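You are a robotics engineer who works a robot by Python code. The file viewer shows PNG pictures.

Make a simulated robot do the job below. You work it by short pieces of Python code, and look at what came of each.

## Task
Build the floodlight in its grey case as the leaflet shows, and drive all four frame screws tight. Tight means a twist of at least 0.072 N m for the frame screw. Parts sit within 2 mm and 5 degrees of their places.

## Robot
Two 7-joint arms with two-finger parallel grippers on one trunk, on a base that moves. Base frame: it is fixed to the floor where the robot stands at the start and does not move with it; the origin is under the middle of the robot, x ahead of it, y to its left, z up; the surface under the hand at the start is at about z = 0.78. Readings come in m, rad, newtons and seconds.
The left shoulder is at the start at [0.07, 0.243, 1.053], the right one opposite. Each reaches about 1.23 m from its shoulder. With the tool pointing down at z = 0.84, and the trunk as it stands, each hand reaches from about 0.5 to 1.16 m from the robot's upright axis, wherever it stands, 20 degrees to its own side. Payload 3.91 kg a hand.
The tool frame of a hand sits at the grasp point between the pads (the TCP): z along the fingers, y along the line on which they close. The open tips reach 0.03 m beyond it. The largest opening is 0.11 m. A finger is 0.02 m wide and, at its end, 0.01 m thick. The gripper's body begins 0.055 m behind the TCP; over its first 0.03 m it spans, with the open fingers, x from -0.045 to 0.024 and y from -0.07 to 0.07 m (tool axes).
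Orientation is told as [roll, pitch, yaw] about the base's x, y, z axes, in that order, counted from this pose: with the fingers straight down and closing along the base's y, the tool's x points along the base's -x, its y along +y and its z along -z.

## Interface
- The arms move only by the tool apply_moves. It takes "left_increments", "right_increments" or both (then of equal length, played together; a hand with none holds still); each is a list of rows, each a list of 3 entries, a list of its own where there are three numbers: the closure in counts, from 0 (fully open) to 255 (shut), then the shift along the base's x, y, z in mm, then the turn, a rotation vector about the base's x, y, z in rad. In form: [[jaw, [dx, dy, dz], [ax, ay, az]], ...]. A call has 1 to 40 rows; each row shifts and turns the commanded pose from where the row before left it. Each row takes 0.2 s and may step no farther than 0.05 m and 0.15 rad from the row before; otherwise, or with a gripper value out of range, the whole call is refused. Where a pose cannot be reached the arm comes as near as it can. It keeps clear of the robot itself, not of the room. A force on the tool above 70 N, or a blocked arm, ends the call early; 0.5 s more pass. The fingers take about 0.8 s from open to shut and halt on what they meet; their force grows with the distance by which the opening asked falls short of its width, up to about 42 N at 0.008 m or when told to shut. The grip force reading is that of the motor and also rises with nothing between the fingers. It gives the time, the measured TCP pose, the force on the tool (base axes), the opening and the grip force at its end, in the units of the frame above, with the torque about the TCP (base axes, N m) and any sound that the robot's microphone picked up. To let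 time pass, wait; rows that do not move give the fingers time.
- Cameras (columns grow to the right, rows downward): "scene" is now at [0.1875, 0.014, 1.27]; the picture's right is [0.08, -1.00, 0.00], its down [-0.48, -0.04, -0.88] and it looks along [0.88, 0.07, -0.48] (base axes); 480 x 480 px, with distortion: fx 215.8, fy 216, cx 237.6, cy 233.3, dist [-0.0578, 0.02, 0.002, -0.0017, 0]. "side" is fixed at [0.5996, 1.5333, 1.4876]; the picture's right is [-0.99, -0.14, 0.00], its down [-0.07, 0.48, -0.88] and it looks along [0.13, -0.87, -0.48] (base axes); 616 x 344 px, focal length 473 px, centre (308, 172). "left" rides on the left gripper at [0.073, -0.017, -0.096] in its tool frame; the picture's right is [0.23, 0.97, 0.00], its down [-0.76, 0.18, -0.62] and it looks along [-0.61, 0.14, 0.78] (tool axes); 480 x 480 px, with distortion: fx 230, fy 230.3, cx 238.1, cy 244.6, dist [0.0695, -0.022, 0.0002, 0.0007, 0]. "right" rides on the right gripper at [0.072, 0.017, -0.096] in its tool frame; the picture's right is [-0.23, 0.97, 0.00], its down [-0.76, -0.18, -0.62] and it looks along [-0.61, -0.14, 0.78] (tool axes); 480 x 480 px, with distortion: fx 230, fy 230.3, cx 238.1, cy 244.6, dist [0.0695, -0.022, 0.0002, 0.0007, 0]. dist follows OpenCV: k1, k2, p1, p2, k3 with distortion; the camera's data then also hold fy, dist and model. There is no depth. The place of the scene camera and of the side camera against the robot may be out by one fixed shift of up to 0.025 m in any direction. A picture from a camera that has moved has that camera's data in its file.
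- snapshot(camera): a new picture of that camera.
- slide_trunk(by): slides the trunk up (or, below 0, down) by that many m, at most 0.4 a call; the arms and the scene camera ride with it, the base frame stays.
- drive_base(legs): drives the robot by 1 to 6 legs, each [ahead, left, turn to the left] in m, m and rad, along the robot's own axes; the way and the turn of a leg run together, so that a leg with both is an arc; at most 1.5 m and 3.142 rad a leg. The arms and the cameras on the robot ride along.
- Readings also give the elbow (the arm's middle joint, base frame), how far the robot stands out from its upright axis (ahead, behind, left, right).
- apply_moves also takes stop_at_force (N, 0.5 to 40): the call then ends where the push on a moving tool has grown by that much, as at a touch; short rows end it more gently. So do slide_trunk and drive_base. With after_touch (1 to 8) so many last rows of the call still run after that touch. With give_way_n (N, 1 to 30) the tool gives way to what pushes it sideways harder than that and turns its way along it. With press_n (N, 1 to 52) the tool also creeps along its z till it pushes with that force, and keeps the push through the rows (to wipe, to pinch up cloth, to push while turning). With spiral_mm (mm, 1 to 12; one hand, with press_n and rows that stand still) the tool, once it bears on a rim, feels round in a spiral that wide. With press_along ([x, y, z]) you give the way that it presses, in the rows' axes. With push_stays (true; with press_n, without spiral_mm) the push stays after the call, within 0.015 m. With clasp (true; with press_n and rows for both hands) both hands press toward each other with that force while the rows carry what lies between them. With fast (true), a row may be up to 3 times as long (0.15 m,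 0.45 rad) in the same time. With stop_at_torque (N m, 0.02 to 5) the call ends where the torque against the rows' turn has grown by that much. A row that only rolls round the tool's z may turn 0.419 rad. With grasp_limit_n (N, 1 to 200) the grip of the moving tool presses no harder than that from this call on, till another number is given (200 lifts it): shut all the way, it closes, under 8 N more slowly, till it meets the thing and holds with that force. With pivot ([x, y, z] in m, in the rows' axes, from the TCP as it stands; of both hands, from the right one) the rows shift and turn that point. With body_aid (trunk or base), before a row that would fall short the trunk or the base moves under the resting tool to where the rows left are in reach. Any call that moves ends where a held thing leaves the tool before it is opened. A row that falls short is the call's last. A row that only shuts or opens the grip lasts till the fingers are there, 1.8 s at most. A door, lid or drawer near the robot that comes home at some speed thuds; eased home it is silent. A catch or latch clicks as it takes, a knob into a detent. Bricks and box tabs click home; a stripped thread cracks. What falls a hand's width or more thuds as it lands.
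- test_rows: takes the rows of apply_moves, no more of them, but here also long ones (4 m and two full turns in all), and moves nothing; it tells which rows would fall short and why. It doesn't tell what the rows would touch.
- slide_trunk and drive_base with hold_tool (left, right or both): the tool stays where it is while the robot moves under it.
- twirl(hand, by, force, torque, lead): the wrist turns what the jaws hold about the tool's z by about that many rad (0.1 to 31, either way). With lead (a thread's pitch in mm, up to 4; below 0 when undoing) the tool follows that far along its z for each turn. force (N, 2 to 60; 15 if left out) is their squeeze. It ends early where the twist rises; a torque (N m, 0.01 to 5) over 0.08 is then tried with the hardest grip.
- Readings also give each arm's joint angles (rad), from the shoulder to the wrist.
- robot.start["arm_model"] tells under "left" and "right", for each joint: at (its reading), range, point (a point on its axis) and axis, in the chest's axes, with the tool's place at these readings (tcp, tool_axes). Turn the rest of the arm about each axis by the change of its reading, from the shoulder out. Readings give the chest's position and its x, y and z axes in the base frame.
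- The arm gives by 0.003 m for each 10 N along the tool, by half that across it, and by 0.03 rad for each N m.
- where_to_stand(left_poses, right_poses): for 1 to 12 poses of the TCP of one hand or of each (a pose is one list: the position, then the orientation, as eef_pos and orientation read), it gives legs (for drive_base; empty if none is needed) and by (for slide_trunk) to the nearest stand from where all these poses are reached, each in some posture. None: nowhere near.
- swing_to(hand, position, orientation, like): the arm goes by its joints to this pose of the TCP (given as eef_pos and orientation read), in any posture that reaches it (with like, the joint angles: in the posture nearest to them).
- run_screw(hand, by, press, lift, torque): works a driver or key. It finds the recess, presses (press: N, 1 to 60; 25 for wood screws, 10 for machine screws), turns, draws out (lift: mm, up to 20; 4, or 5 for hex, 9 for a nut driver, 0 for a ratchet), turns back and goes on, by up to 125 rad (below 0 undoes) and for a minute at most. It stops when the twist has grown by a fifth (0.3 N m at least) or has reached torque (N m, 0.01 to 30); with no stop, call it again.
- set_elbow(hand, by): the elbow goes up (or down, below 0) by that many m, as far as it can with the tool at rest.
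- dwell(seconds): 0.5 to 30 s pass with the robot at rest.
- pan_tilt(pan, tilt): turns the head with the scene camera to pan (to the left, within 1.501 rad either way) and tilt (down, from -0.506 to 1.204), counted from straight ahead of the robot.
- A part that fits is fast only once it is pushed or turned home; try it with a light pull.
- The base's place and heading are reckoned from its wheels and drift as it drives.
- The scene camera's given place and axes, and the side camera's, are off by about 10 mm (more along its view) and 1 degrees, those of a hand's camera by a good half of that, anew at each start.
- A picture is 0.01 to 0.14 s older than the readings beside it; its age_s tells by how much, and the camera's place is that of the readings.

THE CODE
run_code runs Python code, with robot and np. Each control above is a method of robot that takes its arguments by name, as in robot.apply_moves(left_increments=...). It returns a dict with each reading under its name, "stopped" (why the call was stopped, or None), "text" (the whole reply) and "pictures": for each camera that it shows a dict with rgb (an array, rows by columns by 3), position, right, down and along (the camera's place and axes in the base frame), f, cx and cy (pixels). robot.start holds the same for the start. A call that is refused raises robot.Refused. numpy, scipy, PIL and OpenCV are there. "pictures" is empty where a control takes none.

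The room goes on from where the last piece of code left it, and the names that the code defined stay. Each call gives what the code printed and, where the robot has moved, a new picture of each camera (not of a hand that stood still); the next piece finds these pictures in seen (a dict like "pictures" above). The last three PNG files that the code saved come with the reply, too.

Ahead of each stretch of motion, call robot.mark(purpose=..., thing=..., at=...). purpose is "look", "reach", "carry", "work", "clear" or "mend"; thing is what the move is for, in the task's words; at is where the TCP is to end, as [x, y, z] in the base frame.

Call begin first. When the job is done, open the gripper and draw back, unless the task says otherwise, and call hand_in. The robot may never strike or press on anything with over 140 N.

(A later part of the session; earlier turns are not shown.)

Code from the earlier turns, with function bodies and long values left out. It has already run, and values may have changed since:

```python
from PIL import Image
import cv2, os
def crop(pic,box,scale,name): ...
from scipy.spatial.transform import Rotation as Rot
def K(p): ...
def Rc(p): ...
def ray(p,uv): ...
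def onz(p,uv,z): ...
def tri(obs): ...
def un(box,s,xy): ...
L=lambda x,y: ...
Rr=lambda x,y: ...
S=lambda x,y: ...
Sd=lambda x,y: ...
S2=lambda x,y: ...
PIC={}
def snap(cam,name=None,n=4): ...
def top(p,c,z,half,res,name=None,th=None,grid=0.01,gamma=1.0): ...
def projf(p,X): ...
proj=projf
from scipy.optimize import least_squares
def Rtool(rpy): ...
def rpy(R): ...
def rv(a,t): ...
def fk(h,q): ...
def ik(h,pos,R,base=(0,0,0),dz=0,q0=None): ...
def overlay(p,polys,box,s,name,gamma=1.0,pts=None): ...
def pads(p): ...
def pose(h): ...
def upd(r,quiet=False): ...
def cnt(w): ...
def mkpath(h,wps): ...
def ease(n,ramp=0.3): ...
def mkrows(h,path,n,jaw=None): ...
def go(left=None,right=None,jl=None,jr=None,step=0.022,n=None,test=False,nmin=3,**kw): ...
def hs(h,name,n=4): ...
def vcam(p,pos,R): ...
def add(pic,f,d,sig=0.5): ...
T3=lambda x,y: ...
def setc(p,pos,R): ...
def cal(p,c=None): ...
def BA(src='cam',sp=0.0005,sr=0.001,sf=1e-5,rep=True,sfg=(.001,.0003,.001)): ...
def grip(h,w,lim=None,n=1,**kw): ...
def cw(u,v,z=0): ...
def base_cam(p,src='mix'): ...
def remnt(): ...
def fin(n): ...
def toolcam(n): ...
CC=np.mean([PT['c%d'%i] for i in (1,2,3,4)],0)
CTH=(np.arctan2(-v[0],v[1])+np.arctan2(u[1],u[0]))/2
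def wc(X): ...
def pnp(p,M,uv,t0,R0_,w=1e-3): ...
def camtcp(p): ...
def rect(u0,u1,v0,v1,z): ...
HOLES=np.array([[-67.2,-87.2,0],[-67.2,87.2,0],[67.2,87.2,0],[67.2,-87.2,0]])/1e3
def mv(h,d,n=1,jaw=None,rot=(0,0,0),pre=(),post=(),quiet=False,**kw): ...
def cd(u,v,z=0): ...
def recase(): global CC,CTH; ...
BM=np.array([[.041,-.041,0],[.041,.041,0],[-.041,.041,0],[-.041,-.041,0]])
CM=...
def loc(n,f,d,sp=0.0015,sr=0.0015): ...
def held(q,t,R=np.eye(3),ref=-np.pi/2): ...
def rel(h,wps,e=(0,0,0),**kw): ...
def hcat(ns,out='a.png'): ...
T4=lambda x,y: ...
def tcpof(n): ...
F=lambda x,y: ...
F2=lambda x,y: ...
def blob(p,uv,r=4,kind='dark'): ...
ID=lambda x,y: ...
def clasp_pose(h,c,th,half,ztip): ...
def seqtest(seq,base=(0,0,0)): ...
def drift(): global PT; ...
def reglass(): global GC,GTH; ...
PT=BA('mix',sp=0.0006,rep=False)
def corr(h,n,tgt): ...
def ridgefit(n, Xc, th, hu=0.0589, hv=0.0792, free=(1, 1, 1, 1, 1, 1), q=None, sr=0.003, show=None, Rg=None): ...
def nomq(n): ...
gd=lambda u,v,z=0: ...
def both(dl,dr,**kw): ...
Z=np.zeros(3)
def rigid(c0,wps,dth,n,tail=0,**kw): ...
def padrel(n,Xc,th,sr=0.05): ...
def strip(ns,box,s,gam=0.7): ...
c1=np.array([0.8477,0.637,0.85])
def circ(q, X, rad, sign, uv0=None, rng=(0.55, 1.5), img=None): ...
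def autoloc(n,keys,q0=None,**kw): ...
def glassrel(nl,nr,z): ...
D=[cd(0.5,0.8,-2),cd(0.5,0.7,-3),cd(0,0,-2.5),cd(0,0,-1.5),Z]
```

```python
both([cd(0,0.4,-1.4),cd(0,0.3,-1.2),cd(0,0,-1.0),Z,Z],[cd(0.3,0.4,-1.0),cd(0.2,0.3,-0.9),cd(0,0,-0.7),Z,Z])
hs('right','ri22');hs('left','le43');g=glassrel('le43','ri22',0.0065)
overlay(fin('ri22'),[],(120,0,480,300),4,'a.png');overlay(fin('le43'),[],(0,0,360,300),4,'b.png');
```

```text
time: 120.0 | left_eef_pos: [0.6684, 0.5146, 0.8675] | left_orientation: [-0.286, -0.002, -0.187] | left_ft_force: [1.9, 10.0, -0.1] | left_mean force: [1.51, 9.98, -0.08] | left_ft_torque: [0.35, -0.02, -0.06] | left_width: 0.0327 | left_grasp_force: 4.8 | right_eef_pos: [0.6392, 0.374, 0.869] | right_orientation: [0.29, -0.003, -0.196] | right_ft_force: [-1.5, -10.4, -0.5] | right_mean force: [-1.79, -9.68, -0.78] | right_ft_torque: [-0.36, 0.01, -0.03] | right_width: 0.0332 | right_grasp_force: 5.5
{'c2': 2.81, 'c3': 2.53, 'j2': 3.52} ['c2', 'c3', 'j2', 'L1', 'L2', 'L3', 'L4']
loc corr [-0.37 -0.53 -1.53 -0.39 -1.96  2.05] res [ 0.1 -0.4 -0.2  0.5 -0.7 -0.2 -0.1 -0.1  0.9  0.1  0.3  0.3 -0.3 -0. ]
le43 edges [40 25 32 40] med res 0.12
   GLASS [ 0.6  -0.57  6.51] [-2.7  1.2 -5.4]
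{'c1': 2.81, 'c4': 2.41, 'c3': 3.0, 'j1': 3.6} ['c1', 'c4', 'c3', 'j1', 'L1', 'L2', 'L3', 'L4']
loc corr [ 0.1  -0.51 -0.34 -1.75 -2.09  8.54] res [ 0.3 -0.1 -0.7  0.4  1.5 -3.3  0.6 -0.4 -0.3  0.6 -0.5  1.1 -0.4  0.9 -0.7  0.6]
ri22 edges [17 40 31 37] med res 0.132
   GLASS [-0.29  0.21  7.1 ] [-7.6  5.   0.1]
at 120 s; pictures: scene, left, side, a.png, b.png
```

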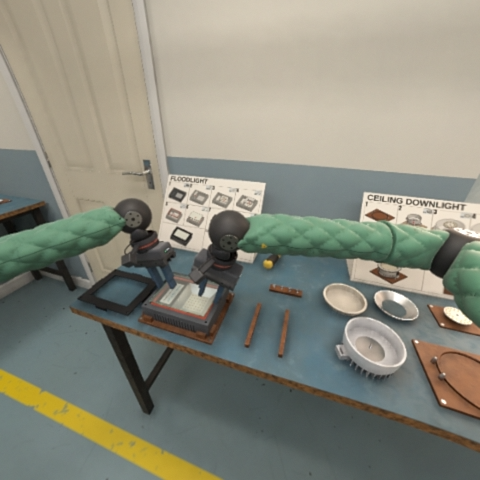

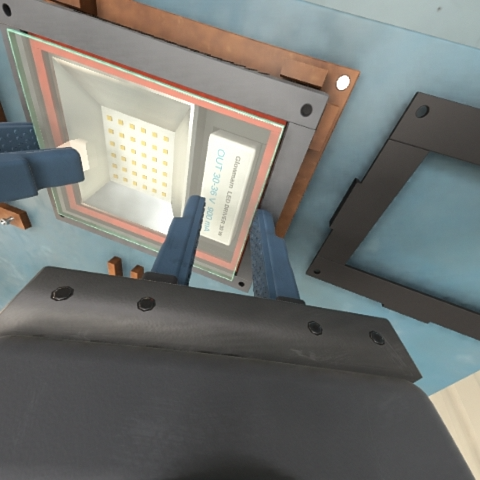

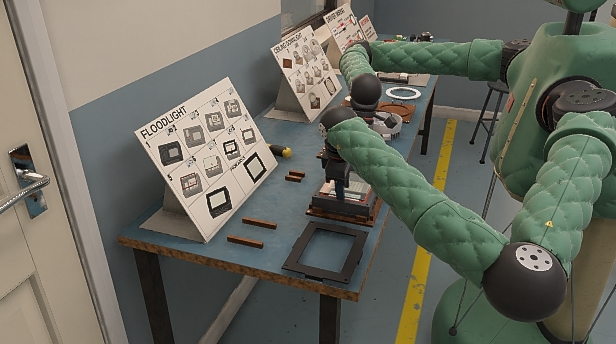

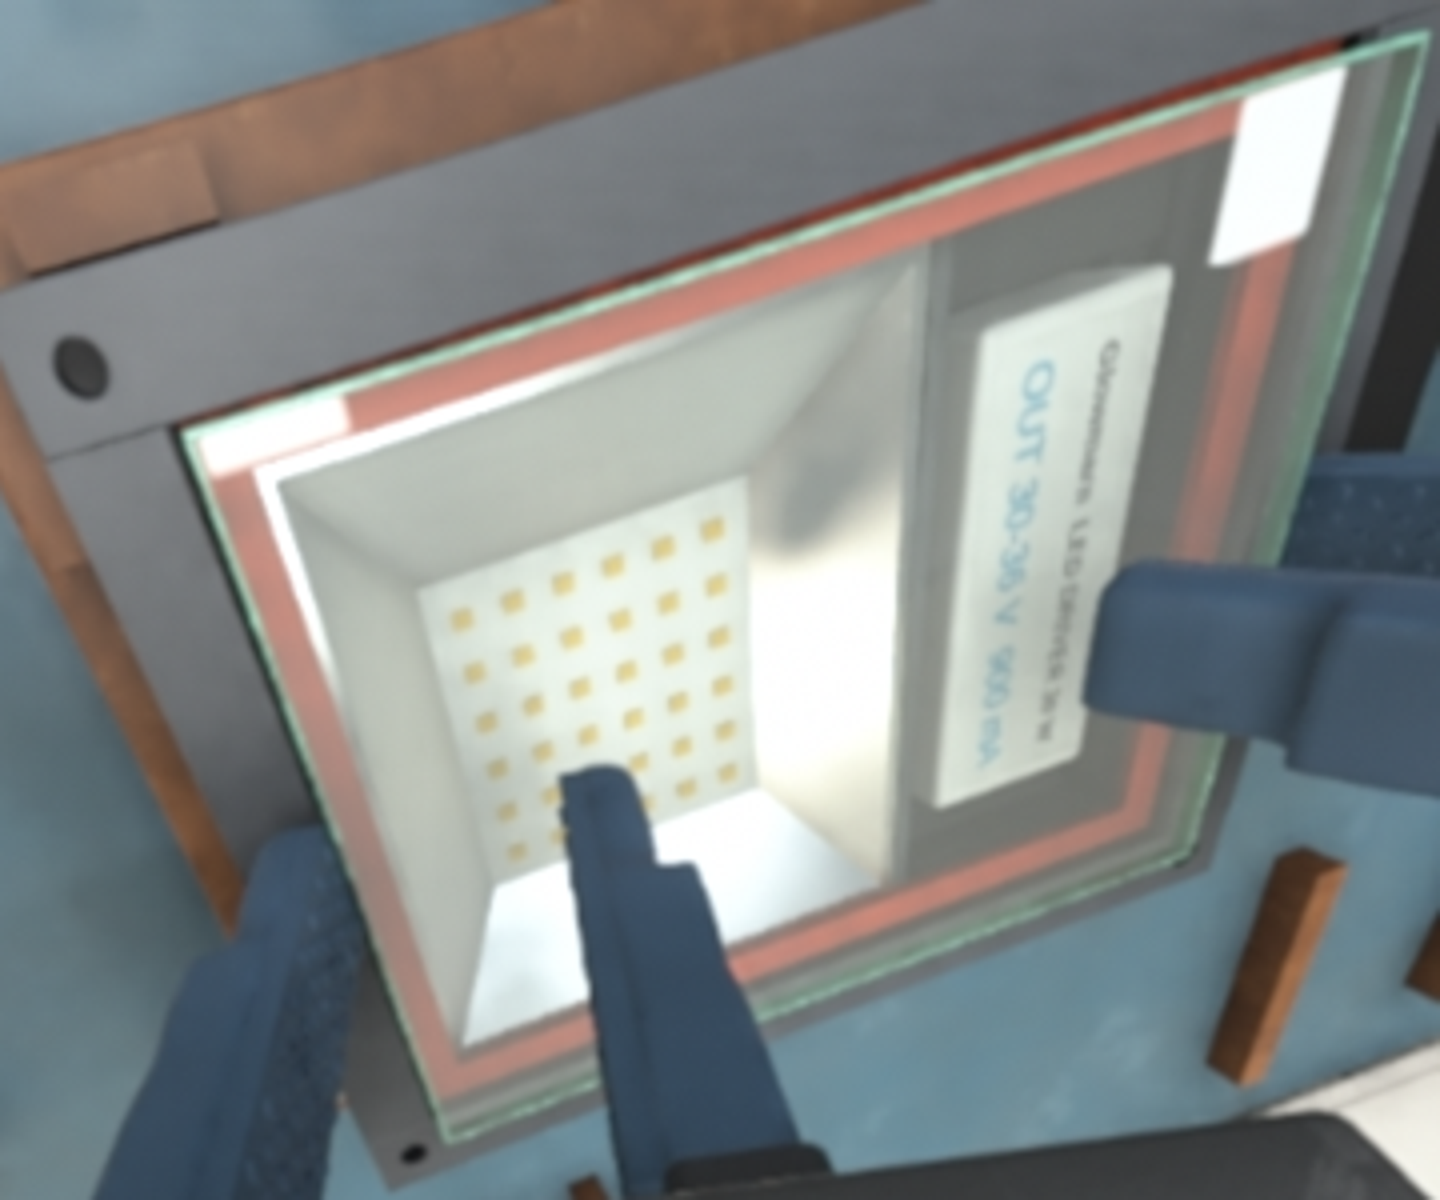

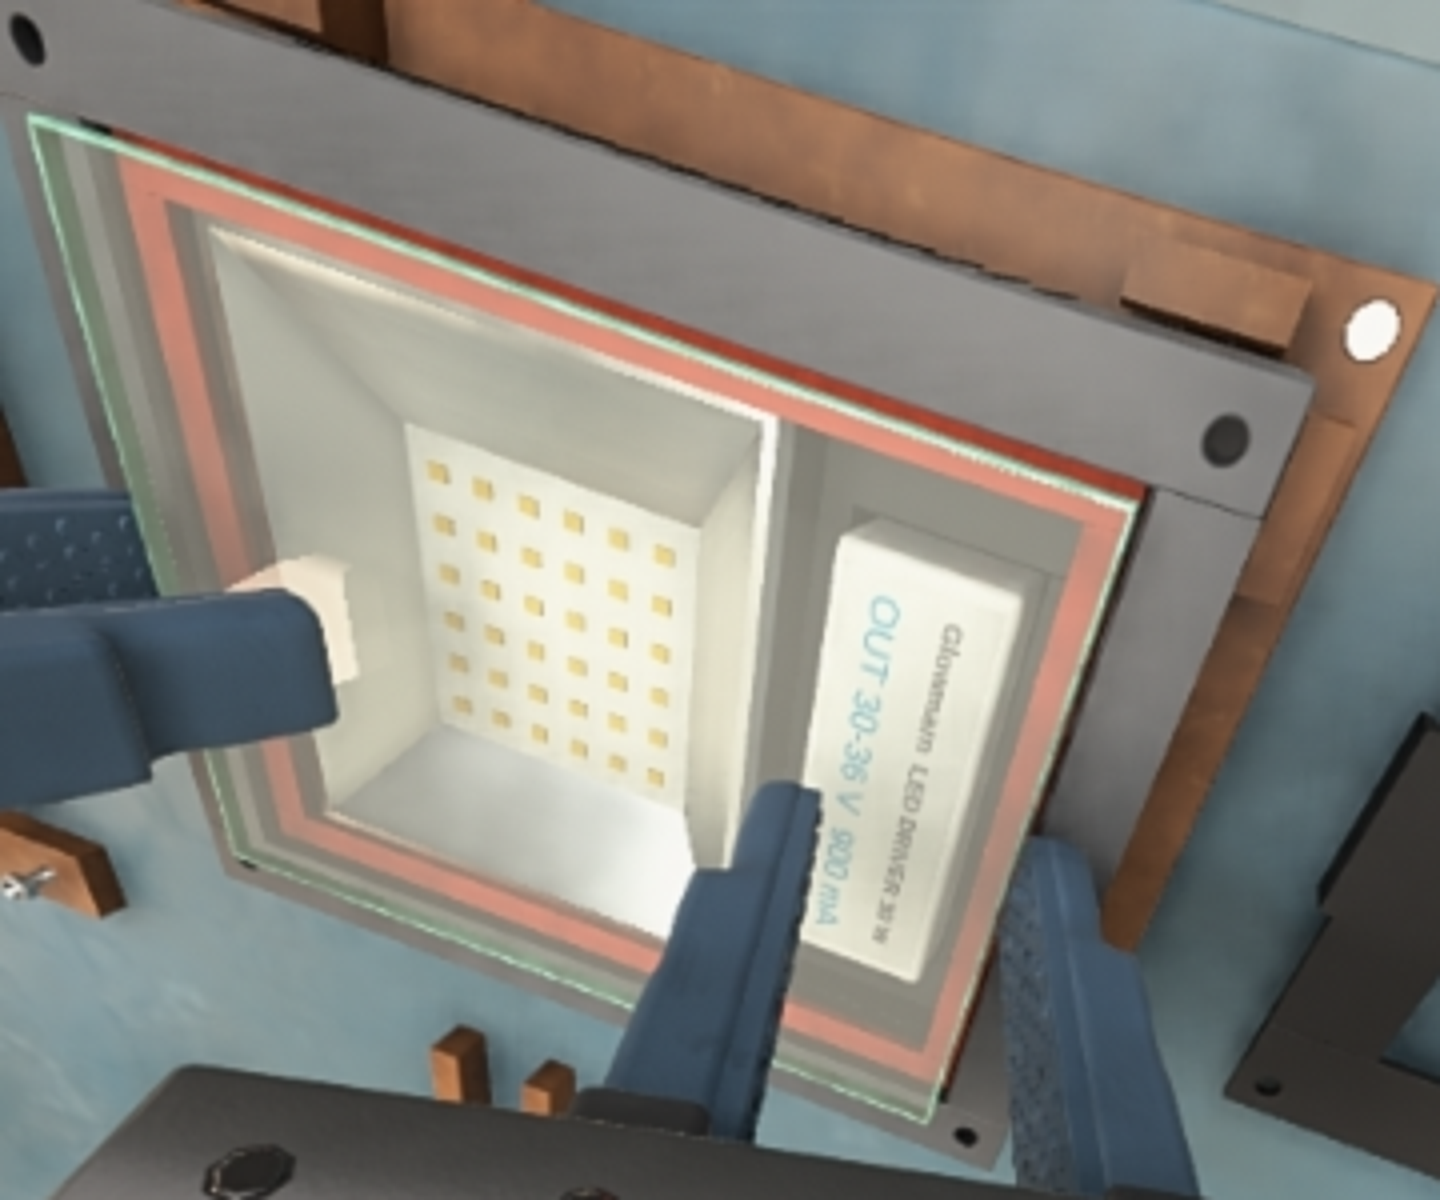

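```python
Fr=lambda x,y:un((120,0),4,(x,y))
qr=autoloc('ri22',['c1','c4','j1','L1','L2','L3','L4']);ql=loc('le43',T4,dict(c1=(28,39),c2=(1225,440),c3=(965,1136),j2=(1372,330),c4=(248,864)))
for n,q in (('ri22',qr),('le43',ql)):
    c,R=ridgefit(n,CC+[0,0,.0065],CTH,q=q,sr=0.01);print('   GLASS',(wc(c)*1e3).round(2),(Rot.from_matrix(rv([0,0,1],-CTH)@R).as_euler('xyz')*1e3).round(1))
print('right: recess',wc(onz(qr,Fr(168,424),CC[2]))*1e3,wc(onz(qr,Fr(1378,25),CC[2]))*1e3,'glass',wc(onz(qr,Fr(178,430),CC[2]+.007))*1e3)
print('left: recess',wc(onz(ql,T4(1156,487),CC[2]))*1e3,wc(onz(ql,T4(78,115),CC[2]))*1e3,wc(onz(ql,T4(950,1102),CC[2]))*1e3,'glass',wc(onz(ql,T4(1141,501),CC[2]+.0063))*1e3,wc(onz(ql,T4(932,1124),CC[2]+.0063))*1e3)
```

```text
{'c1': 2.81, 'c4': 2.41, 'j1': 3.6} ['c1', 'c4', 'j1', 'L1', 'L2', 'L3', 'L4']
loc corr [ 0.24 -0.96 -0.46 -0.52 -0.83  0.95] res [-0.1 -0.1  0.3  0.1  0.2  0.  -0.2  0.  -0.3 -0.1  0.2 -0.1 -0.1  0.1]
loc corr [-0.39 -0.77 -0.64 -1.19  0.76 -1.08] res [-0.4  0.3  0.5 -0.1  0.7  0.4 -0.7  0.4  0.1 -1.2]
ri22 edges [17 40 31 37] med res 0.129
   GLASS [ 0.42 -0.16  7.05] [-6.5  6.1 -7.5]
le43 edges [40 25 32 40] med res 0.12299999999999998
   GLASS [ 0.32 -0.85  7.5 ] [-4.1  3.8 -8.6]
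right: recess [-60.0837 -80.4887   0.    ] [-59.8188  80.2291   0.    ] glass [-59.8105 -79.6826   7.    ]
left: recess [-59.853   80.5542   0.    ] [-60.2217 -80.967    0.    ] [59.0608 80.9475  0.    ] glass [-58.765   79.6911   6.3   ] [60.6736 79.2195  6.3   ]
at 120 s; pictures: none, as the robot has not moved
```

```python
both([cd(-0.65,0,0),Z,Z],[cd(0.25,0,-0.8),Z,Z])
hs('right','ri23');hs('left','le44')
def glassrel(nl,nr,z):
    global ql,qr
    ql=autoloc(nl,['c2','c3','j2','L1','L2','L3','L4']);qr=autoloc(nr,['c1','c4','j1','L1','L2','L3','L4'])
    for n,q in ((nl,ql),(nr,qr)):
        c,R=ridgefit(n,CC+[0,0,z],CTH,q=q,sr=0.01);print('   GLASS',(wc(c)*1e3).round(2),(Rot.from_matrix(rv([0,0,1],-CTH)@R).as_euler('xyz')*1e3).round(1))
glassrel('le44','ri23',0.0065)
Image.fromarray(np.vstack([strip(['ri22','ri23'],(150,92,190,122),14,1),strip(['le43','le44'],(262,108,302,138),14,1)])).save('a.png')
```

```text
time: 120.7 | left_eef_pos: [0.6681, 0.5146, 0.8675] | left_orientation: [-0.286, -0.003, -0.187] | left_ft_force: [2.5, 9.5, -0.6] | left_mean force: [2.86, 10.55, 0.63] | left_ft_torque: [0.37, -0.07, -0.07] | left_width: 0.0327 | left_grasp_force: 5.3 | right_eef_pos: [0.6389, 0.3733, 0.8686] | right_orientation: [0.29, -0.003, -0.196] | right_ft_force: [-1.6, -10.0, -1.1] | right_mean force: [-1.6, -10.27, -0.51] | right_ft_torque: [-0.36, 0.03, -0.02] | right_width: 0.0332 | right_grasp_force: 5.4
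{'c2': 2.83, 'c3': 2.5, 'j2': 3.53} ['c2', 'c3', 'j2', 'L1', 'L2', 'L3', 'L4']
loc corr [-0.34 -0.54 -1.55 -0.18 -1.89  1.81] res [ 0.  -0.4 -0.2  0.6 -0.6 -0.2 -0.1 -0.1  0.9  0.1  0.3  0.3 -0.3 -0.1]
{'c1': 2.79, 'c4': 2.37, 'j1': 3.62} ['c1', 'c4', 'j1', 'L1', 'L2', 'L3', 'L4']
loc corr [ 0.12 -0.89 -0.64 -0.68 -0.76  0.84] res [-0.1 -0.1  0.5  0.   0.2 -0.  -0.1  0.1 -0.4 -0.   0.1  0.1 -0.1  0.1]
le44 edges [40 27 33 40] med res 0.12299999999999998
   GLASS [ 0.6  -0.64  5.93] [ 3.2  1.3 -3.7]
ri23 edges [21 40 30 40] med res 0.12299999999999998
   GLASS [ 0.41 -0.2   6.53] [-0.4  6.3 -5.2]
at 121 s; pictures: scene, side, a.png
```

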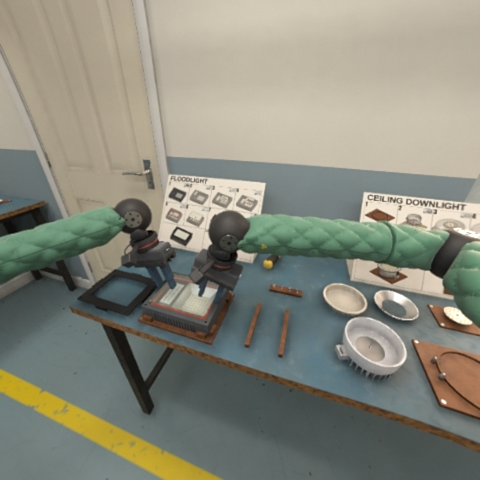

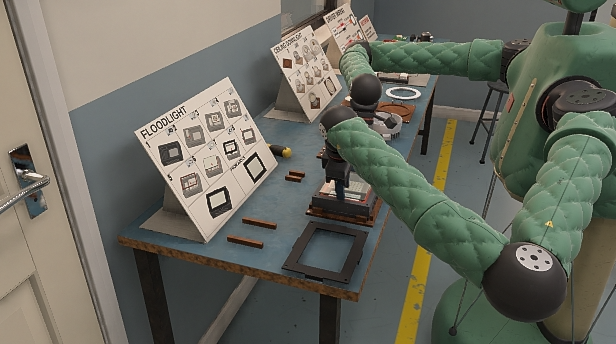

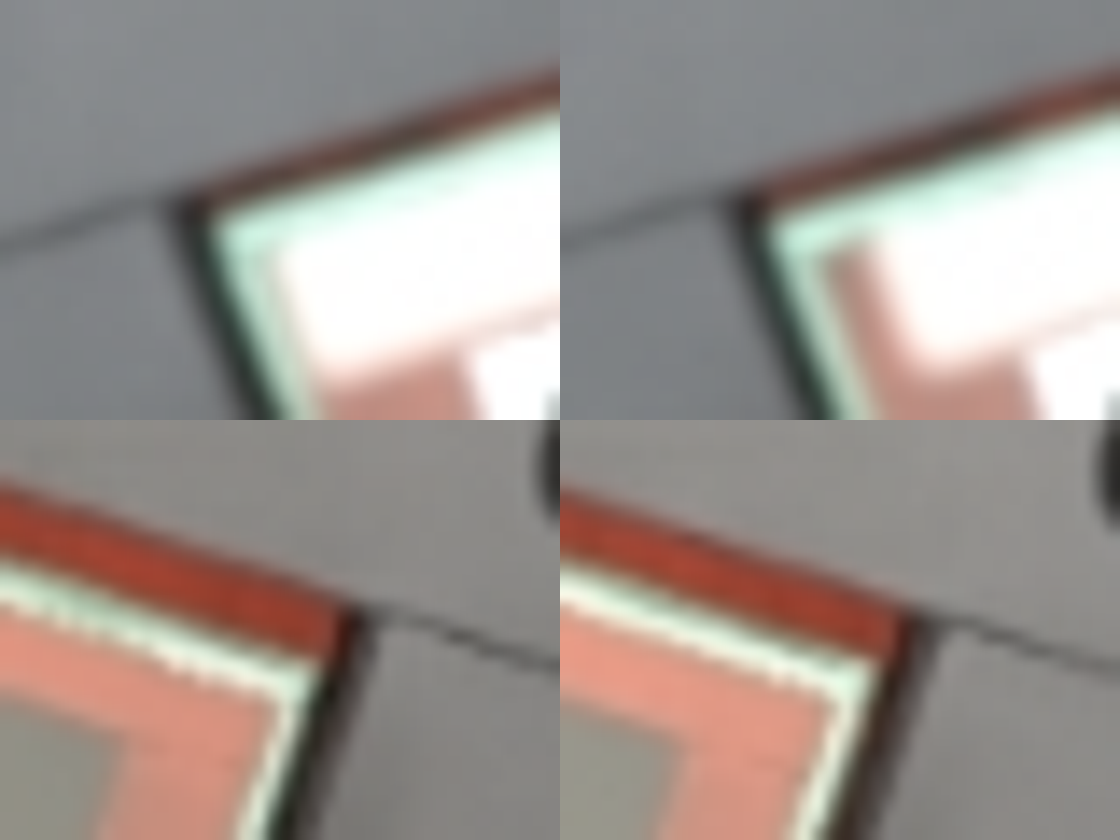

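```python
both([cd(-0.35,0,0.45),Z,Z],[Z,Z,Z])
hs('right','ri24');hs('left','le45')
glassrel('le45','ri24',0.0065)
Image.fromarray(np.vstack([strip(['ri23','ri24'],(150,92,190,122),14,1),strip(['le44','le45'],(262,108,302,138),14,1)])).save('a.png')
```

```text
time: 121.4 | left_eef_pos: [0.6659, 0.5143, 0.8674] | left_orientation: [-0.286, -0.003, -0.185] | left_ft_force: [1.7, 11.5, -0.9] | left_mean force: [1.57, 10.59, -0.8] | left_ft_torque: [0.37, -0.08, -0.05] | left_width: 0.0327 | left_grasp_force: 5.0 | right_eef_pos: [0.6387, 0.3733, 0.8687] | right_orientation: [0.29, -0.003, -0.196] | right_ft_force: [-2.0, -11.0, -2.1] | right_mean force: [-2.04, -11.17, -0.72] | right_ft_torque: [-0.34, 0.08, 0.01] | right_width: 0.0335 | right_grasp_force: 5.2
{'c2': 2.86, 'c3': 2.5, 'j2': 3.6} ['c2', 'c3', 'j2', 'L1', 'L2', 'L3', 'L4']
loc corr [ 1.   -1.27 -0.96 -0.17 -2.04  2.15] res [ 0.  -0.4 -0.2  0.6 -0.6 -0.2  0.  -0.1  0.9  0.2  0.3  0.3 -0.3 -0. ]
{'c1': 2.81, 'c4': 2.4, 'j1': 3.6} ['c1', 'c4', 'j1', 'L1', 'L2', 'L3', 'L4']
loc corr [ 0.07 -0.92 -0.81 -0.7  -0.59  1.16] res [-0.1 -0.1  0.4  0.1  0.1 -0.  -0.1  0.1 -0.4 -0.   0.1 -0.   0.   0. ]
le45 edges [40 27 32 40] med res 0.12
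   GLASS [ 0.16 -0.74  6.04] [ 6.3  1.6 -1.3]
ri24 edges [21 40 31 40] med res 0.126
   GLASS [-0.05 -0.29  6.72] [ 2.2  7.4 -2.8]
at 121 s; pictures: scene, side, a.png
```

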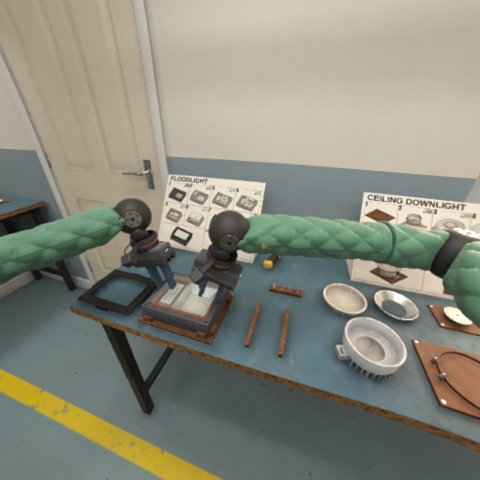

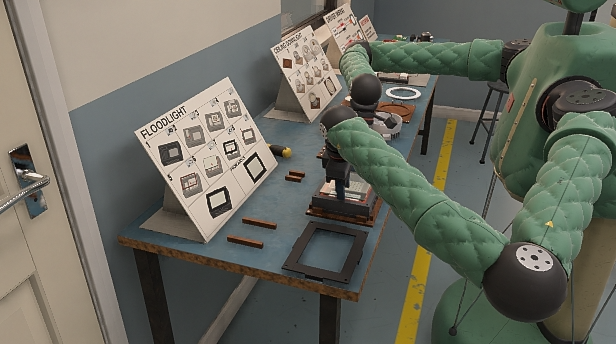

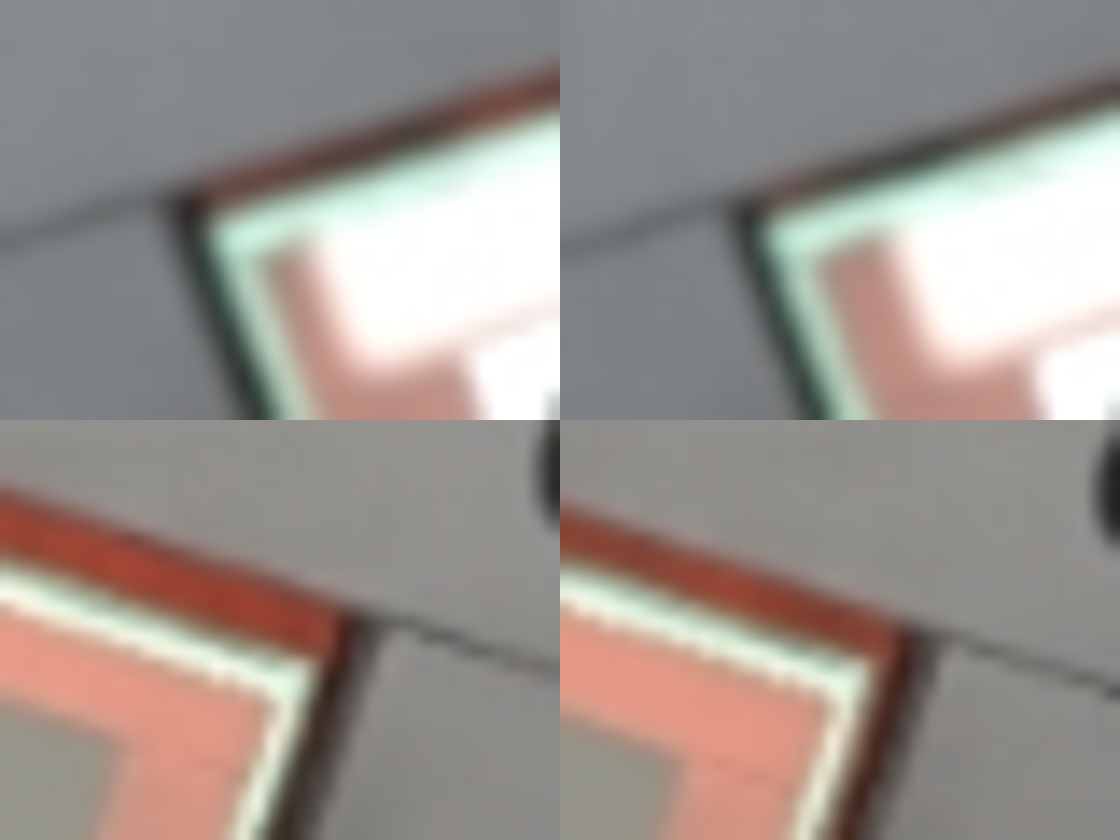

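```python
robot.mark(purpose="clear",thing="glass",at=(pose('right')[0]+cd(0,-0.009)).tolist())
both([cd(0,1.0,0),cd(0,1.0,0),cd(0,1.1,0),Z],[cd(0.1,-0.9,0),cd(0.1,-0.9,0),cd(0,-0.8,0),Z])
hs('right','ri25');hs('left','le46')
glassrel('le46','ri25',0.0065)
c,R=ridgefit('ri25',CC+[0,0,.0065],CTH,q=qr,sr=0.01);c2,R2=ridgefit('le46',CC+[0,0,.0065],CTH,q=ql,sr=0.01);m=wc((c+c2)/2)*1e3;yw=np.mean([Rot.from_matrix(rv([0,0,1],-CTH)@a).as_euler('xyz')[2] for a in (R,R2)])
if abs(m[0])+abs(yw)*79<0.6 and abs(m[1])<0.7:
    both([cd(0,1.5,0),cd(0,2.5,0.5),cd(0,2.5,1),Z],[cd(0,-1.5,0),cd(0,-2.5,0.5),cd(0,-2.5,1),Z])
    hs('right','ri26');hs('left','le47');glassrel('le47','ri26',0.0)
    overlay(fin('ri26'),[],(120,0,480,300),4,'a.png');overlay(fin('le47'),[],(0,0,360,300),4,'b.png');
```

```text
time: 122.4 | left_eef_pos: [0.6667, 0.5159, 0.8679] | left_orientation: [-0.293, -0.003, -0.185] | left_ft_force: [1.6, 4.0, 0.7] | left_ft_torque: [0.11, -0.07, -0.01] | left_width: 0.0321 | left_grasp_force: 1.3 | right_eef_pos: [0.6388, 0.373, 0.8684] | right_orientation: [0.296, -0.002, -0.196] | right_ft_force: [-0.1, -3.1, 1.5] | right_ft_torque: [-0.15, 0.03, 0.02] | right_width: 0.0322 | right_grasp_force: 1.1
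{'c2': 2.84, 'c3': 2.55, 'j2': 3.58} ['c2', 'c3', 'j2', 'L1', 'L2', 'L3', 'L4']
loc corr [ 0.65 -1.15 -1.56 -0.07 -1.81  2.  ] res [-0.  -0.4 -0.3  0.6 -0.6 -0.2 -0.1 -0.2  1.   0.2  0.4  0.3 -0.3 -0. ]
{'c1': 2.82, 'c4': 2.39, 'j1': 3.63} ['c1', 'c4', 'j1', 'L1', 'L2', 'L3', 'L4']
loc corr [ 0.32 -0.88 -0.95 -0.8  -0.83  1.13] res [-0.1 -0.1  0.5  0.1  0.2 -0.  -0.2  0.1 -0.4 -0.   0.1 -0.  -0.   0.1]
le46 edges [40 25 31 40] med res 0.12299999999999998
   GLASS [ 0.2  -0.19  5.82] [2.8 2.1 2.3]
ri25 edges [23 40 32 40] med res 0.126
   GLASS [-0.04  0.32  6.56] [-0.   8.   0.2]
ri25 edges [23 40 32 40] med res 0.126
le46 edges [40 25 31 40] med res 0.12299999999999998
time: 123.4 | left_eef_pos: [0.6667, 0.52, 0.8685] | left_orientation: [-0.3, -0.001, -0.185] | left_ft_force: [-0.6, -0.5, 0.1] | left_ft_torque: [0.0, 0.0, 0.01] | left_width: 0.0319 | left_grasp_force: 0.0 | right_eef_pos: [0.6382, 0.3677, 0.8683] | right_orientation: [0.305, -0.001, -0.197] | right_ft_force: [-0.2, -0.4, 0.3] | right_ft_torque: [0.02, 0.03, 0.0] | right_width: 0.0318 | right_grasp_force: 0.0
{'c2': 2.82, 'c3': 2.57, 'j2': 3.54} ['c2', 'c3', 'j2', 'L1', 'L2', 'L3', 'L4']
loc corr [ 0.59 -0.21 -1.28  0.13 -1.98  1.91] res [-0.  -0.4 -0.4  0.5 -0.6 -0.2 -0.1 -0.2  1.1  0.2  0.3  0.3 -0.3  0. ]
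{'c1': 2.85, 'c4': 2.35, 'j1': 3.63} ['c1', 'c4', 'j1', 'L1', 'L2', 'L3', 'L4']
loc corr [ 0.5  -1.92 -0.42 -1.08 -1.04  0.7 ] res [-0.  -0.2  0.6  0.2  0.2  0.  -0.3  0.1 -0.3 -0.   0.1  0.  -0.2  0.1]
le47 edges [40 30 33 40] med res 0.12299999999999998
   GLASS [-0.05  0.22 -0.67] [ 4.6 -3.7  5.8]
ri26 edges [30 40 32 40] med res 0.129
   GLASS [-0.39  0.1   0.29] [-4.7 -2.6  1.7]
at 123 s; pictures: scene, right, left, side, a.png, b.png
```

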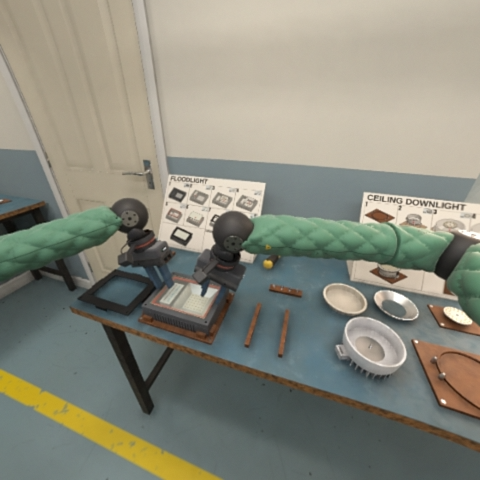

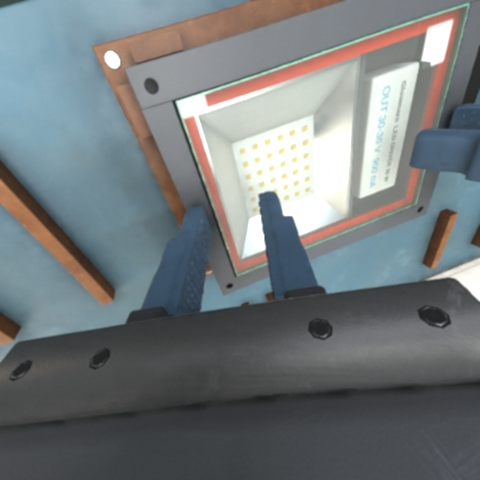

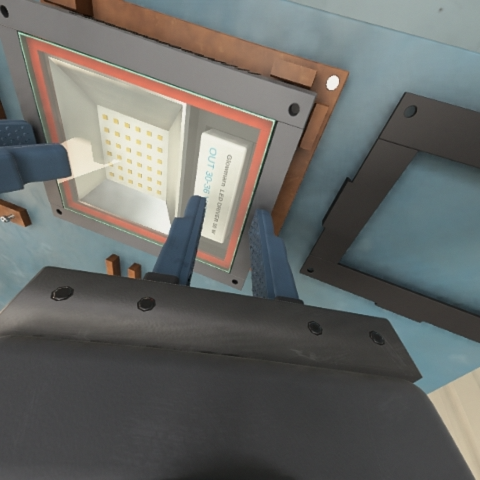

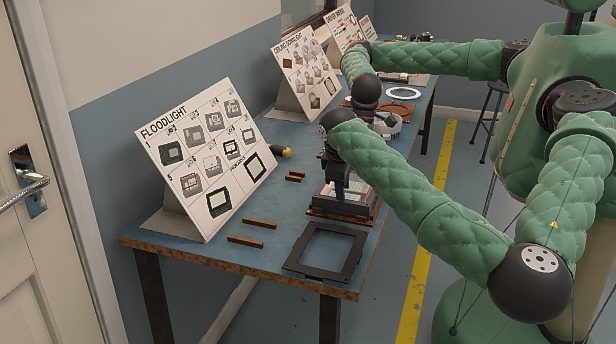

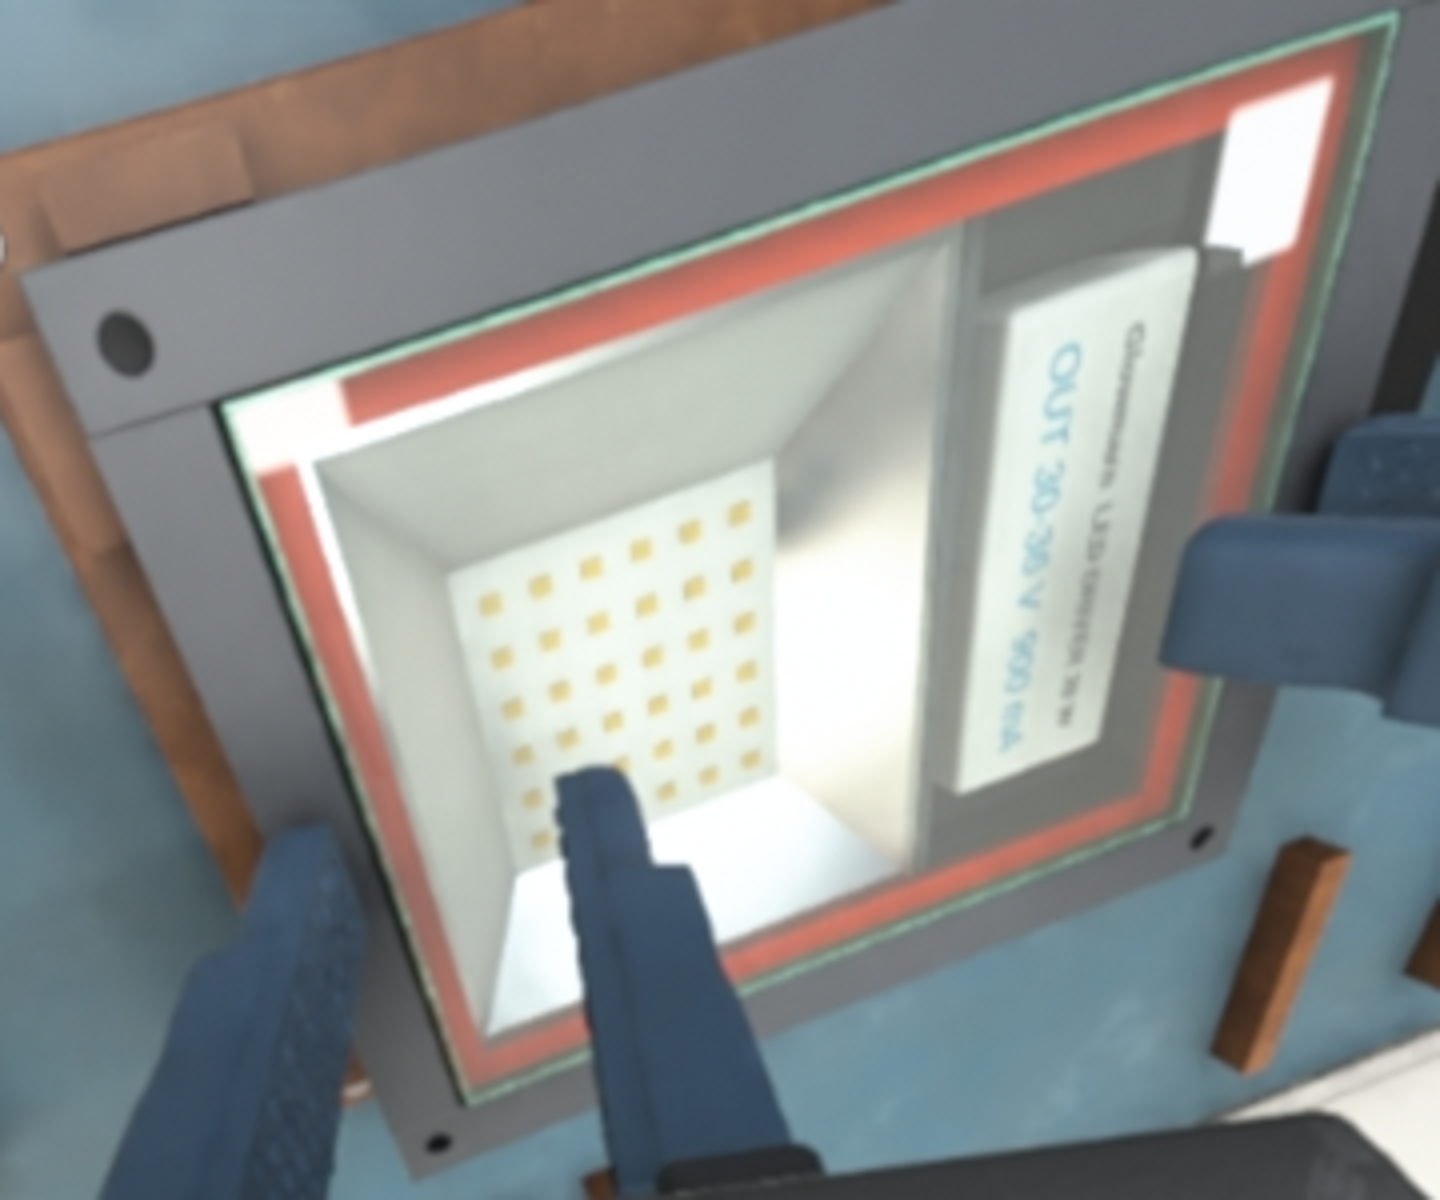

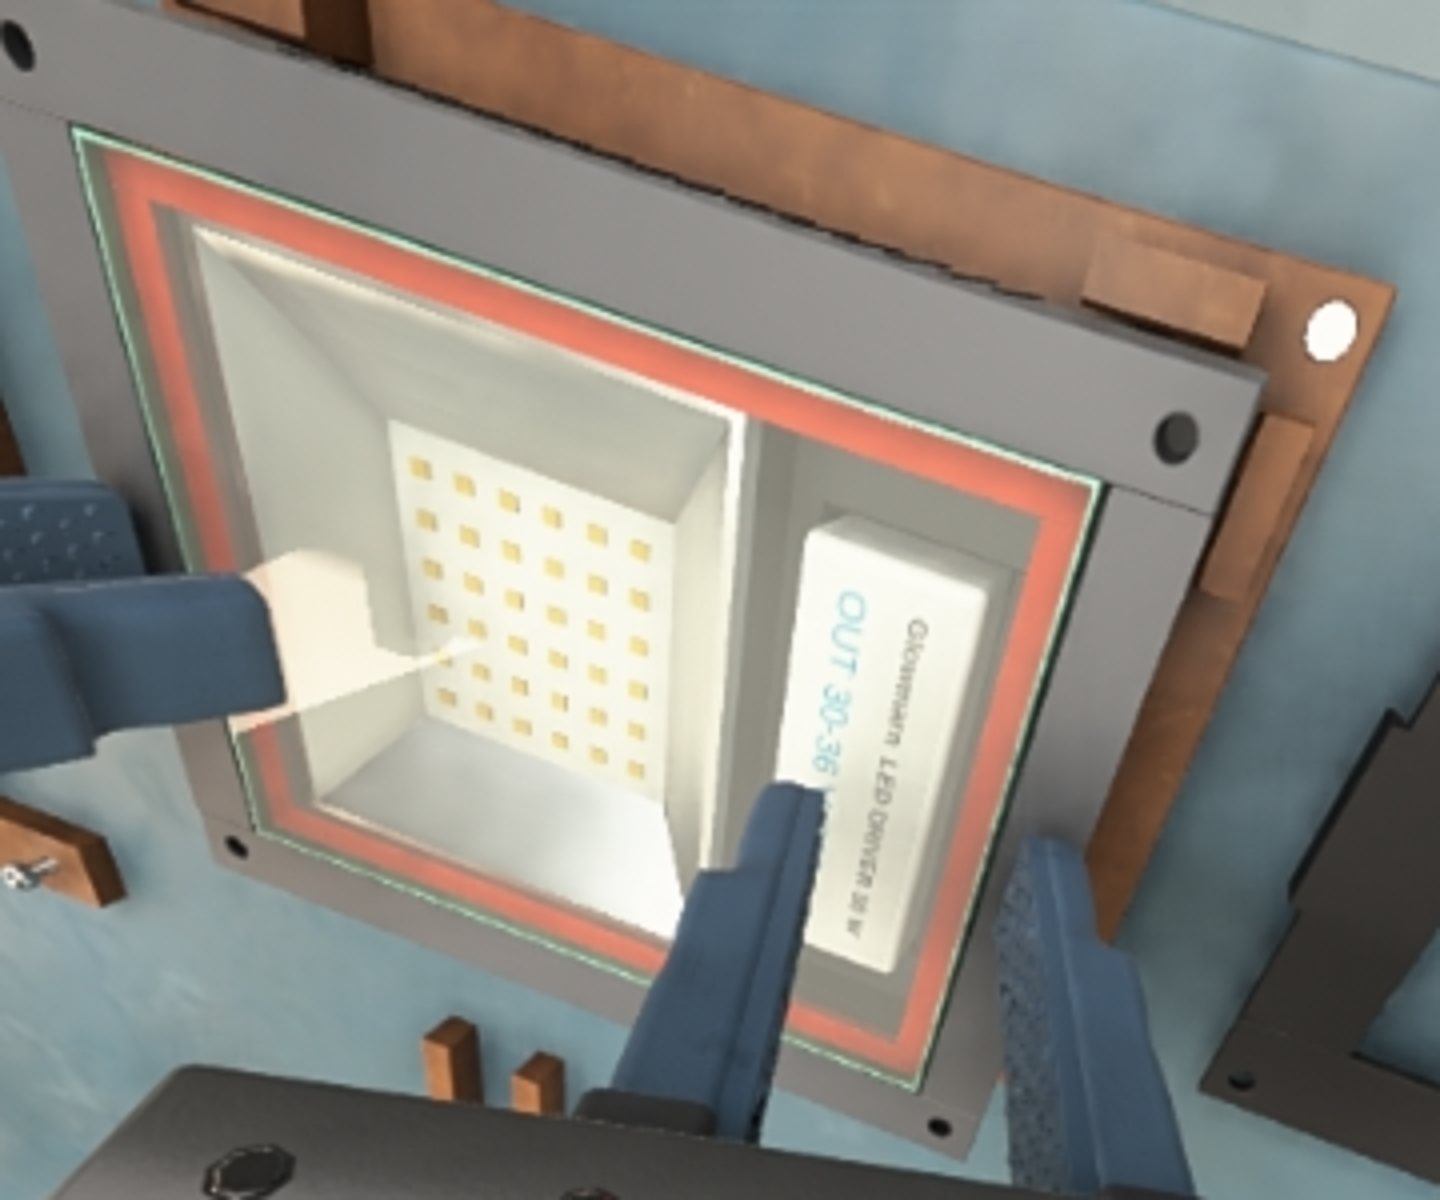

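```python
for n,q,keys in (('le47',ql,['c2','c3','c4','j2']),('ri26',qr,['c1','c3','c4','j1'])):
    add(n,ID,{k:circ(q,PT[k],*{'c':(.0027,1),'j':(.0036,-1)}[k[0]])[0] for k in keys},0.4)
add('le47',T4,dict(f4=(1241,1080),c1=(17,44),s4=(18,874),h3=(104,906),h4=(87,838)));add('le41',T3,dict(f1=(1249,343),f4=(953,798),c1=(93,57),c2=(927,340),c3=(737,833),j2=(1028,262)))
PT=BA('mix',sp=0.0006,rep=False);recase()
for k in 'c1 c2 c3 c4 f1 f2 f3 f4 s1 s2 s3 s4 h1 h2 h3 h4'.split(): print(k,(wc(PT[k])*1e3).round(1))
FC=np.mean([PT['f%d'%i] for i in (1,2,3,4)],0);print(wc(FC)*1e3)
top(fin('le35'),FC,FC[2],(0.09,0.11),0.00018,'a.png',th=CTH,gamma=0.6)
```

```text
mix 0.0006 cost 361.14918047149933 [ 0.0063  0.0012 -0.0126  0.0032  0.0042 -0.0056] [0.0025 0.0015 0.0047 0.006  0.004  0.0019] fg,df [-0.0005  0.0008 -0.0016  0.     -0.      0.    ] 
 sd [0.0002 0.0005 0.0006 0.0009 0.0007 0.0007 0.0002 0.0005 0.0006 0.0013 0.0012 0.0009] [0.0001 0.0002 0.0008 0.     0.     0.    ]
[0.6529 0.4437 0.8317] -10.787454903912165
c1 [-66.8 -86.8   0.2]
c2 [-67.   86.8  -0.2]
c3 [67.  87.  -0.1]
c4 [ 66.8 -86.9   0.2]
f1 [-78.8 148.4 -39.4]
f2 [-78.4 323.  -39.9]
f3 [ 55.1 323.2 -40.3]
f4 [ 55.3 149.  -40.5]
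s1 [ 150.  -291.   -32.5]
s2 [ 150.  -266.8  -32.3]
s3 [ 149.9 -242.7  -32.3]
s4 [ 149.8 -218.8  -32.1]
h1 [ 137.9 -304.8  -43.1]
h2 [ 162.2 -304.5  -42.2]
h3 [ 162.1 -204.8  -42.4]
h4 [ 137.9 -204.4  -43.9]
[-11.6899 235.9171 -40.0296]
at 123 s; pictures: a.png
```

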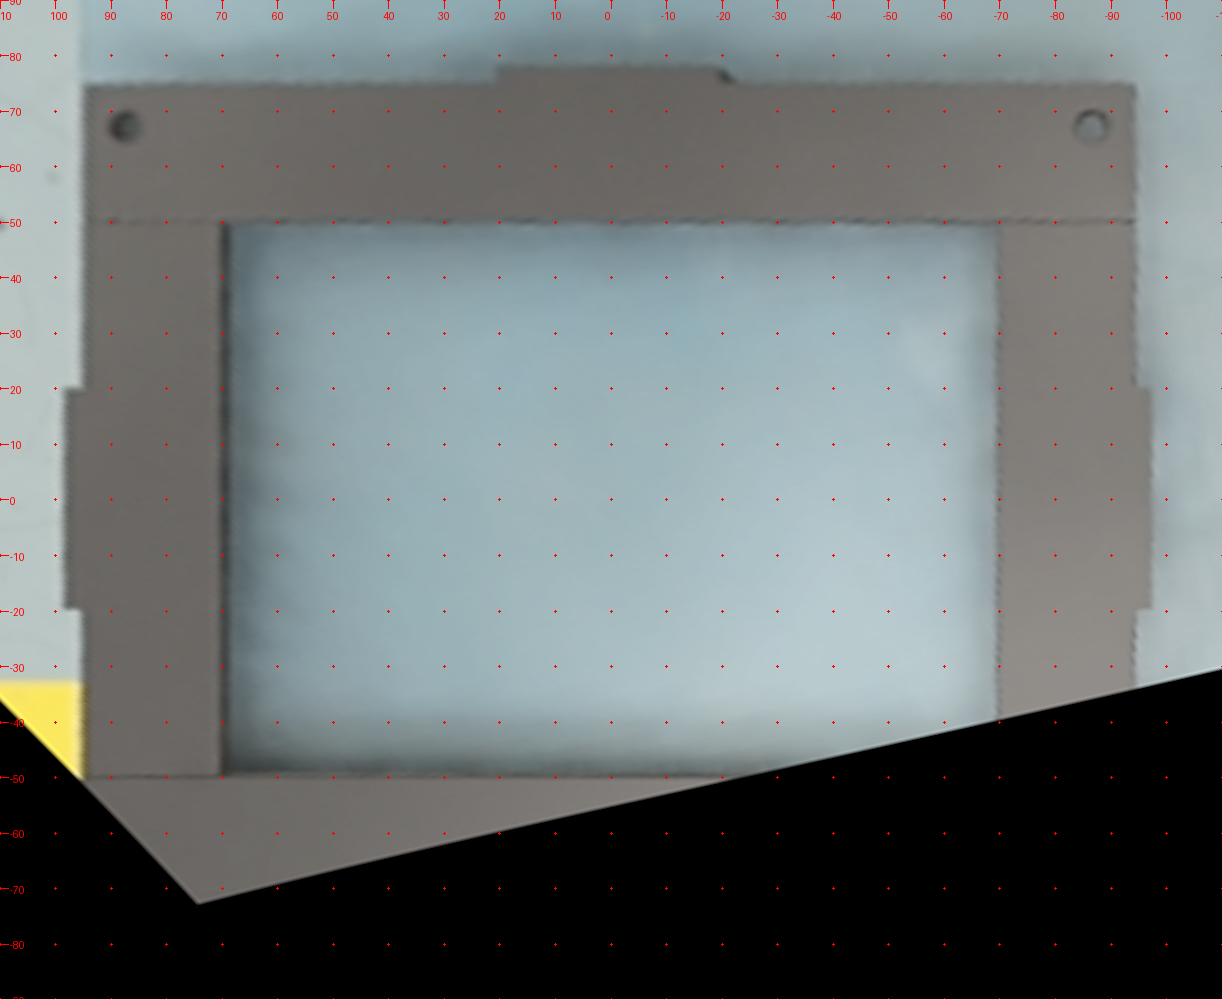

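```python
F=lambda x,y:un((100,80),5,(x,y))
t_=pnp(toolcam('le12'),BM,[F(347,261),F(1066,441),F(846,940),F(319,847)],[0,0,.03],np.eye(3),w=300)[0];print('board top in tool',t_,'board z',np.mean([PT['b%d'%i][2] for i in (1,2,3,4)]))
FTH=CTH+0.001
FG=FC+cd(0,0.084,0.026)
robot.mark(purpose="reach",thing="frame",at=FG.tolist())
lw=[(cw(0,0.10,0.07),[-0.25,0,CTH]),(FG+cd(0,-0.04,0.06),[-0.04,0,FTH]),(FG+[0,0,0.016],[0,0,FTH])]
rw=[(cw(0,-0.09,0.06),None),(cw(0,-0.135,0.088),[0.28,0,CTH])]
go(left=lw,right=rw,jl=cnt(0.045))
hs('left','le48');hs('right','ri27')
overlay(fin('le48'),[],(0,0,480,330),3,'a.png',0.7,pts=[PT['f%d'%i] for i in (2,3,4)]+[FC+cd(0,.07),FC+cd(0,.098)])
```

```text
board top in tool [ 0.0017 -0.      0.0276] board z 0.7819817691128614
time: 126.5 | left_eef_pos: [0.7015, 0.762, 0.8337] | left_orientation: [-0.005, 0.0, -0.19] | left_ft_force: [0.3, -0.6, 0.3] | left_ft_torque: [0.0, 0.03, 0.0] | left_width: 0.0447 | left_grasp_force: 0.0 | right_eef_pos: [0.6279, 0.311, 0.9203] | right_orientation: [0.283, -0.002, -0.186] | right_ft_force: [0.1, -0.7, 0.3] | right_ft_torque: [-0.02, 0.02, 0.0] | right_width: 0.0318 | right_grasp_force: 0.1
at 126 s; pictures: scene, right, left, side, a.png
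```

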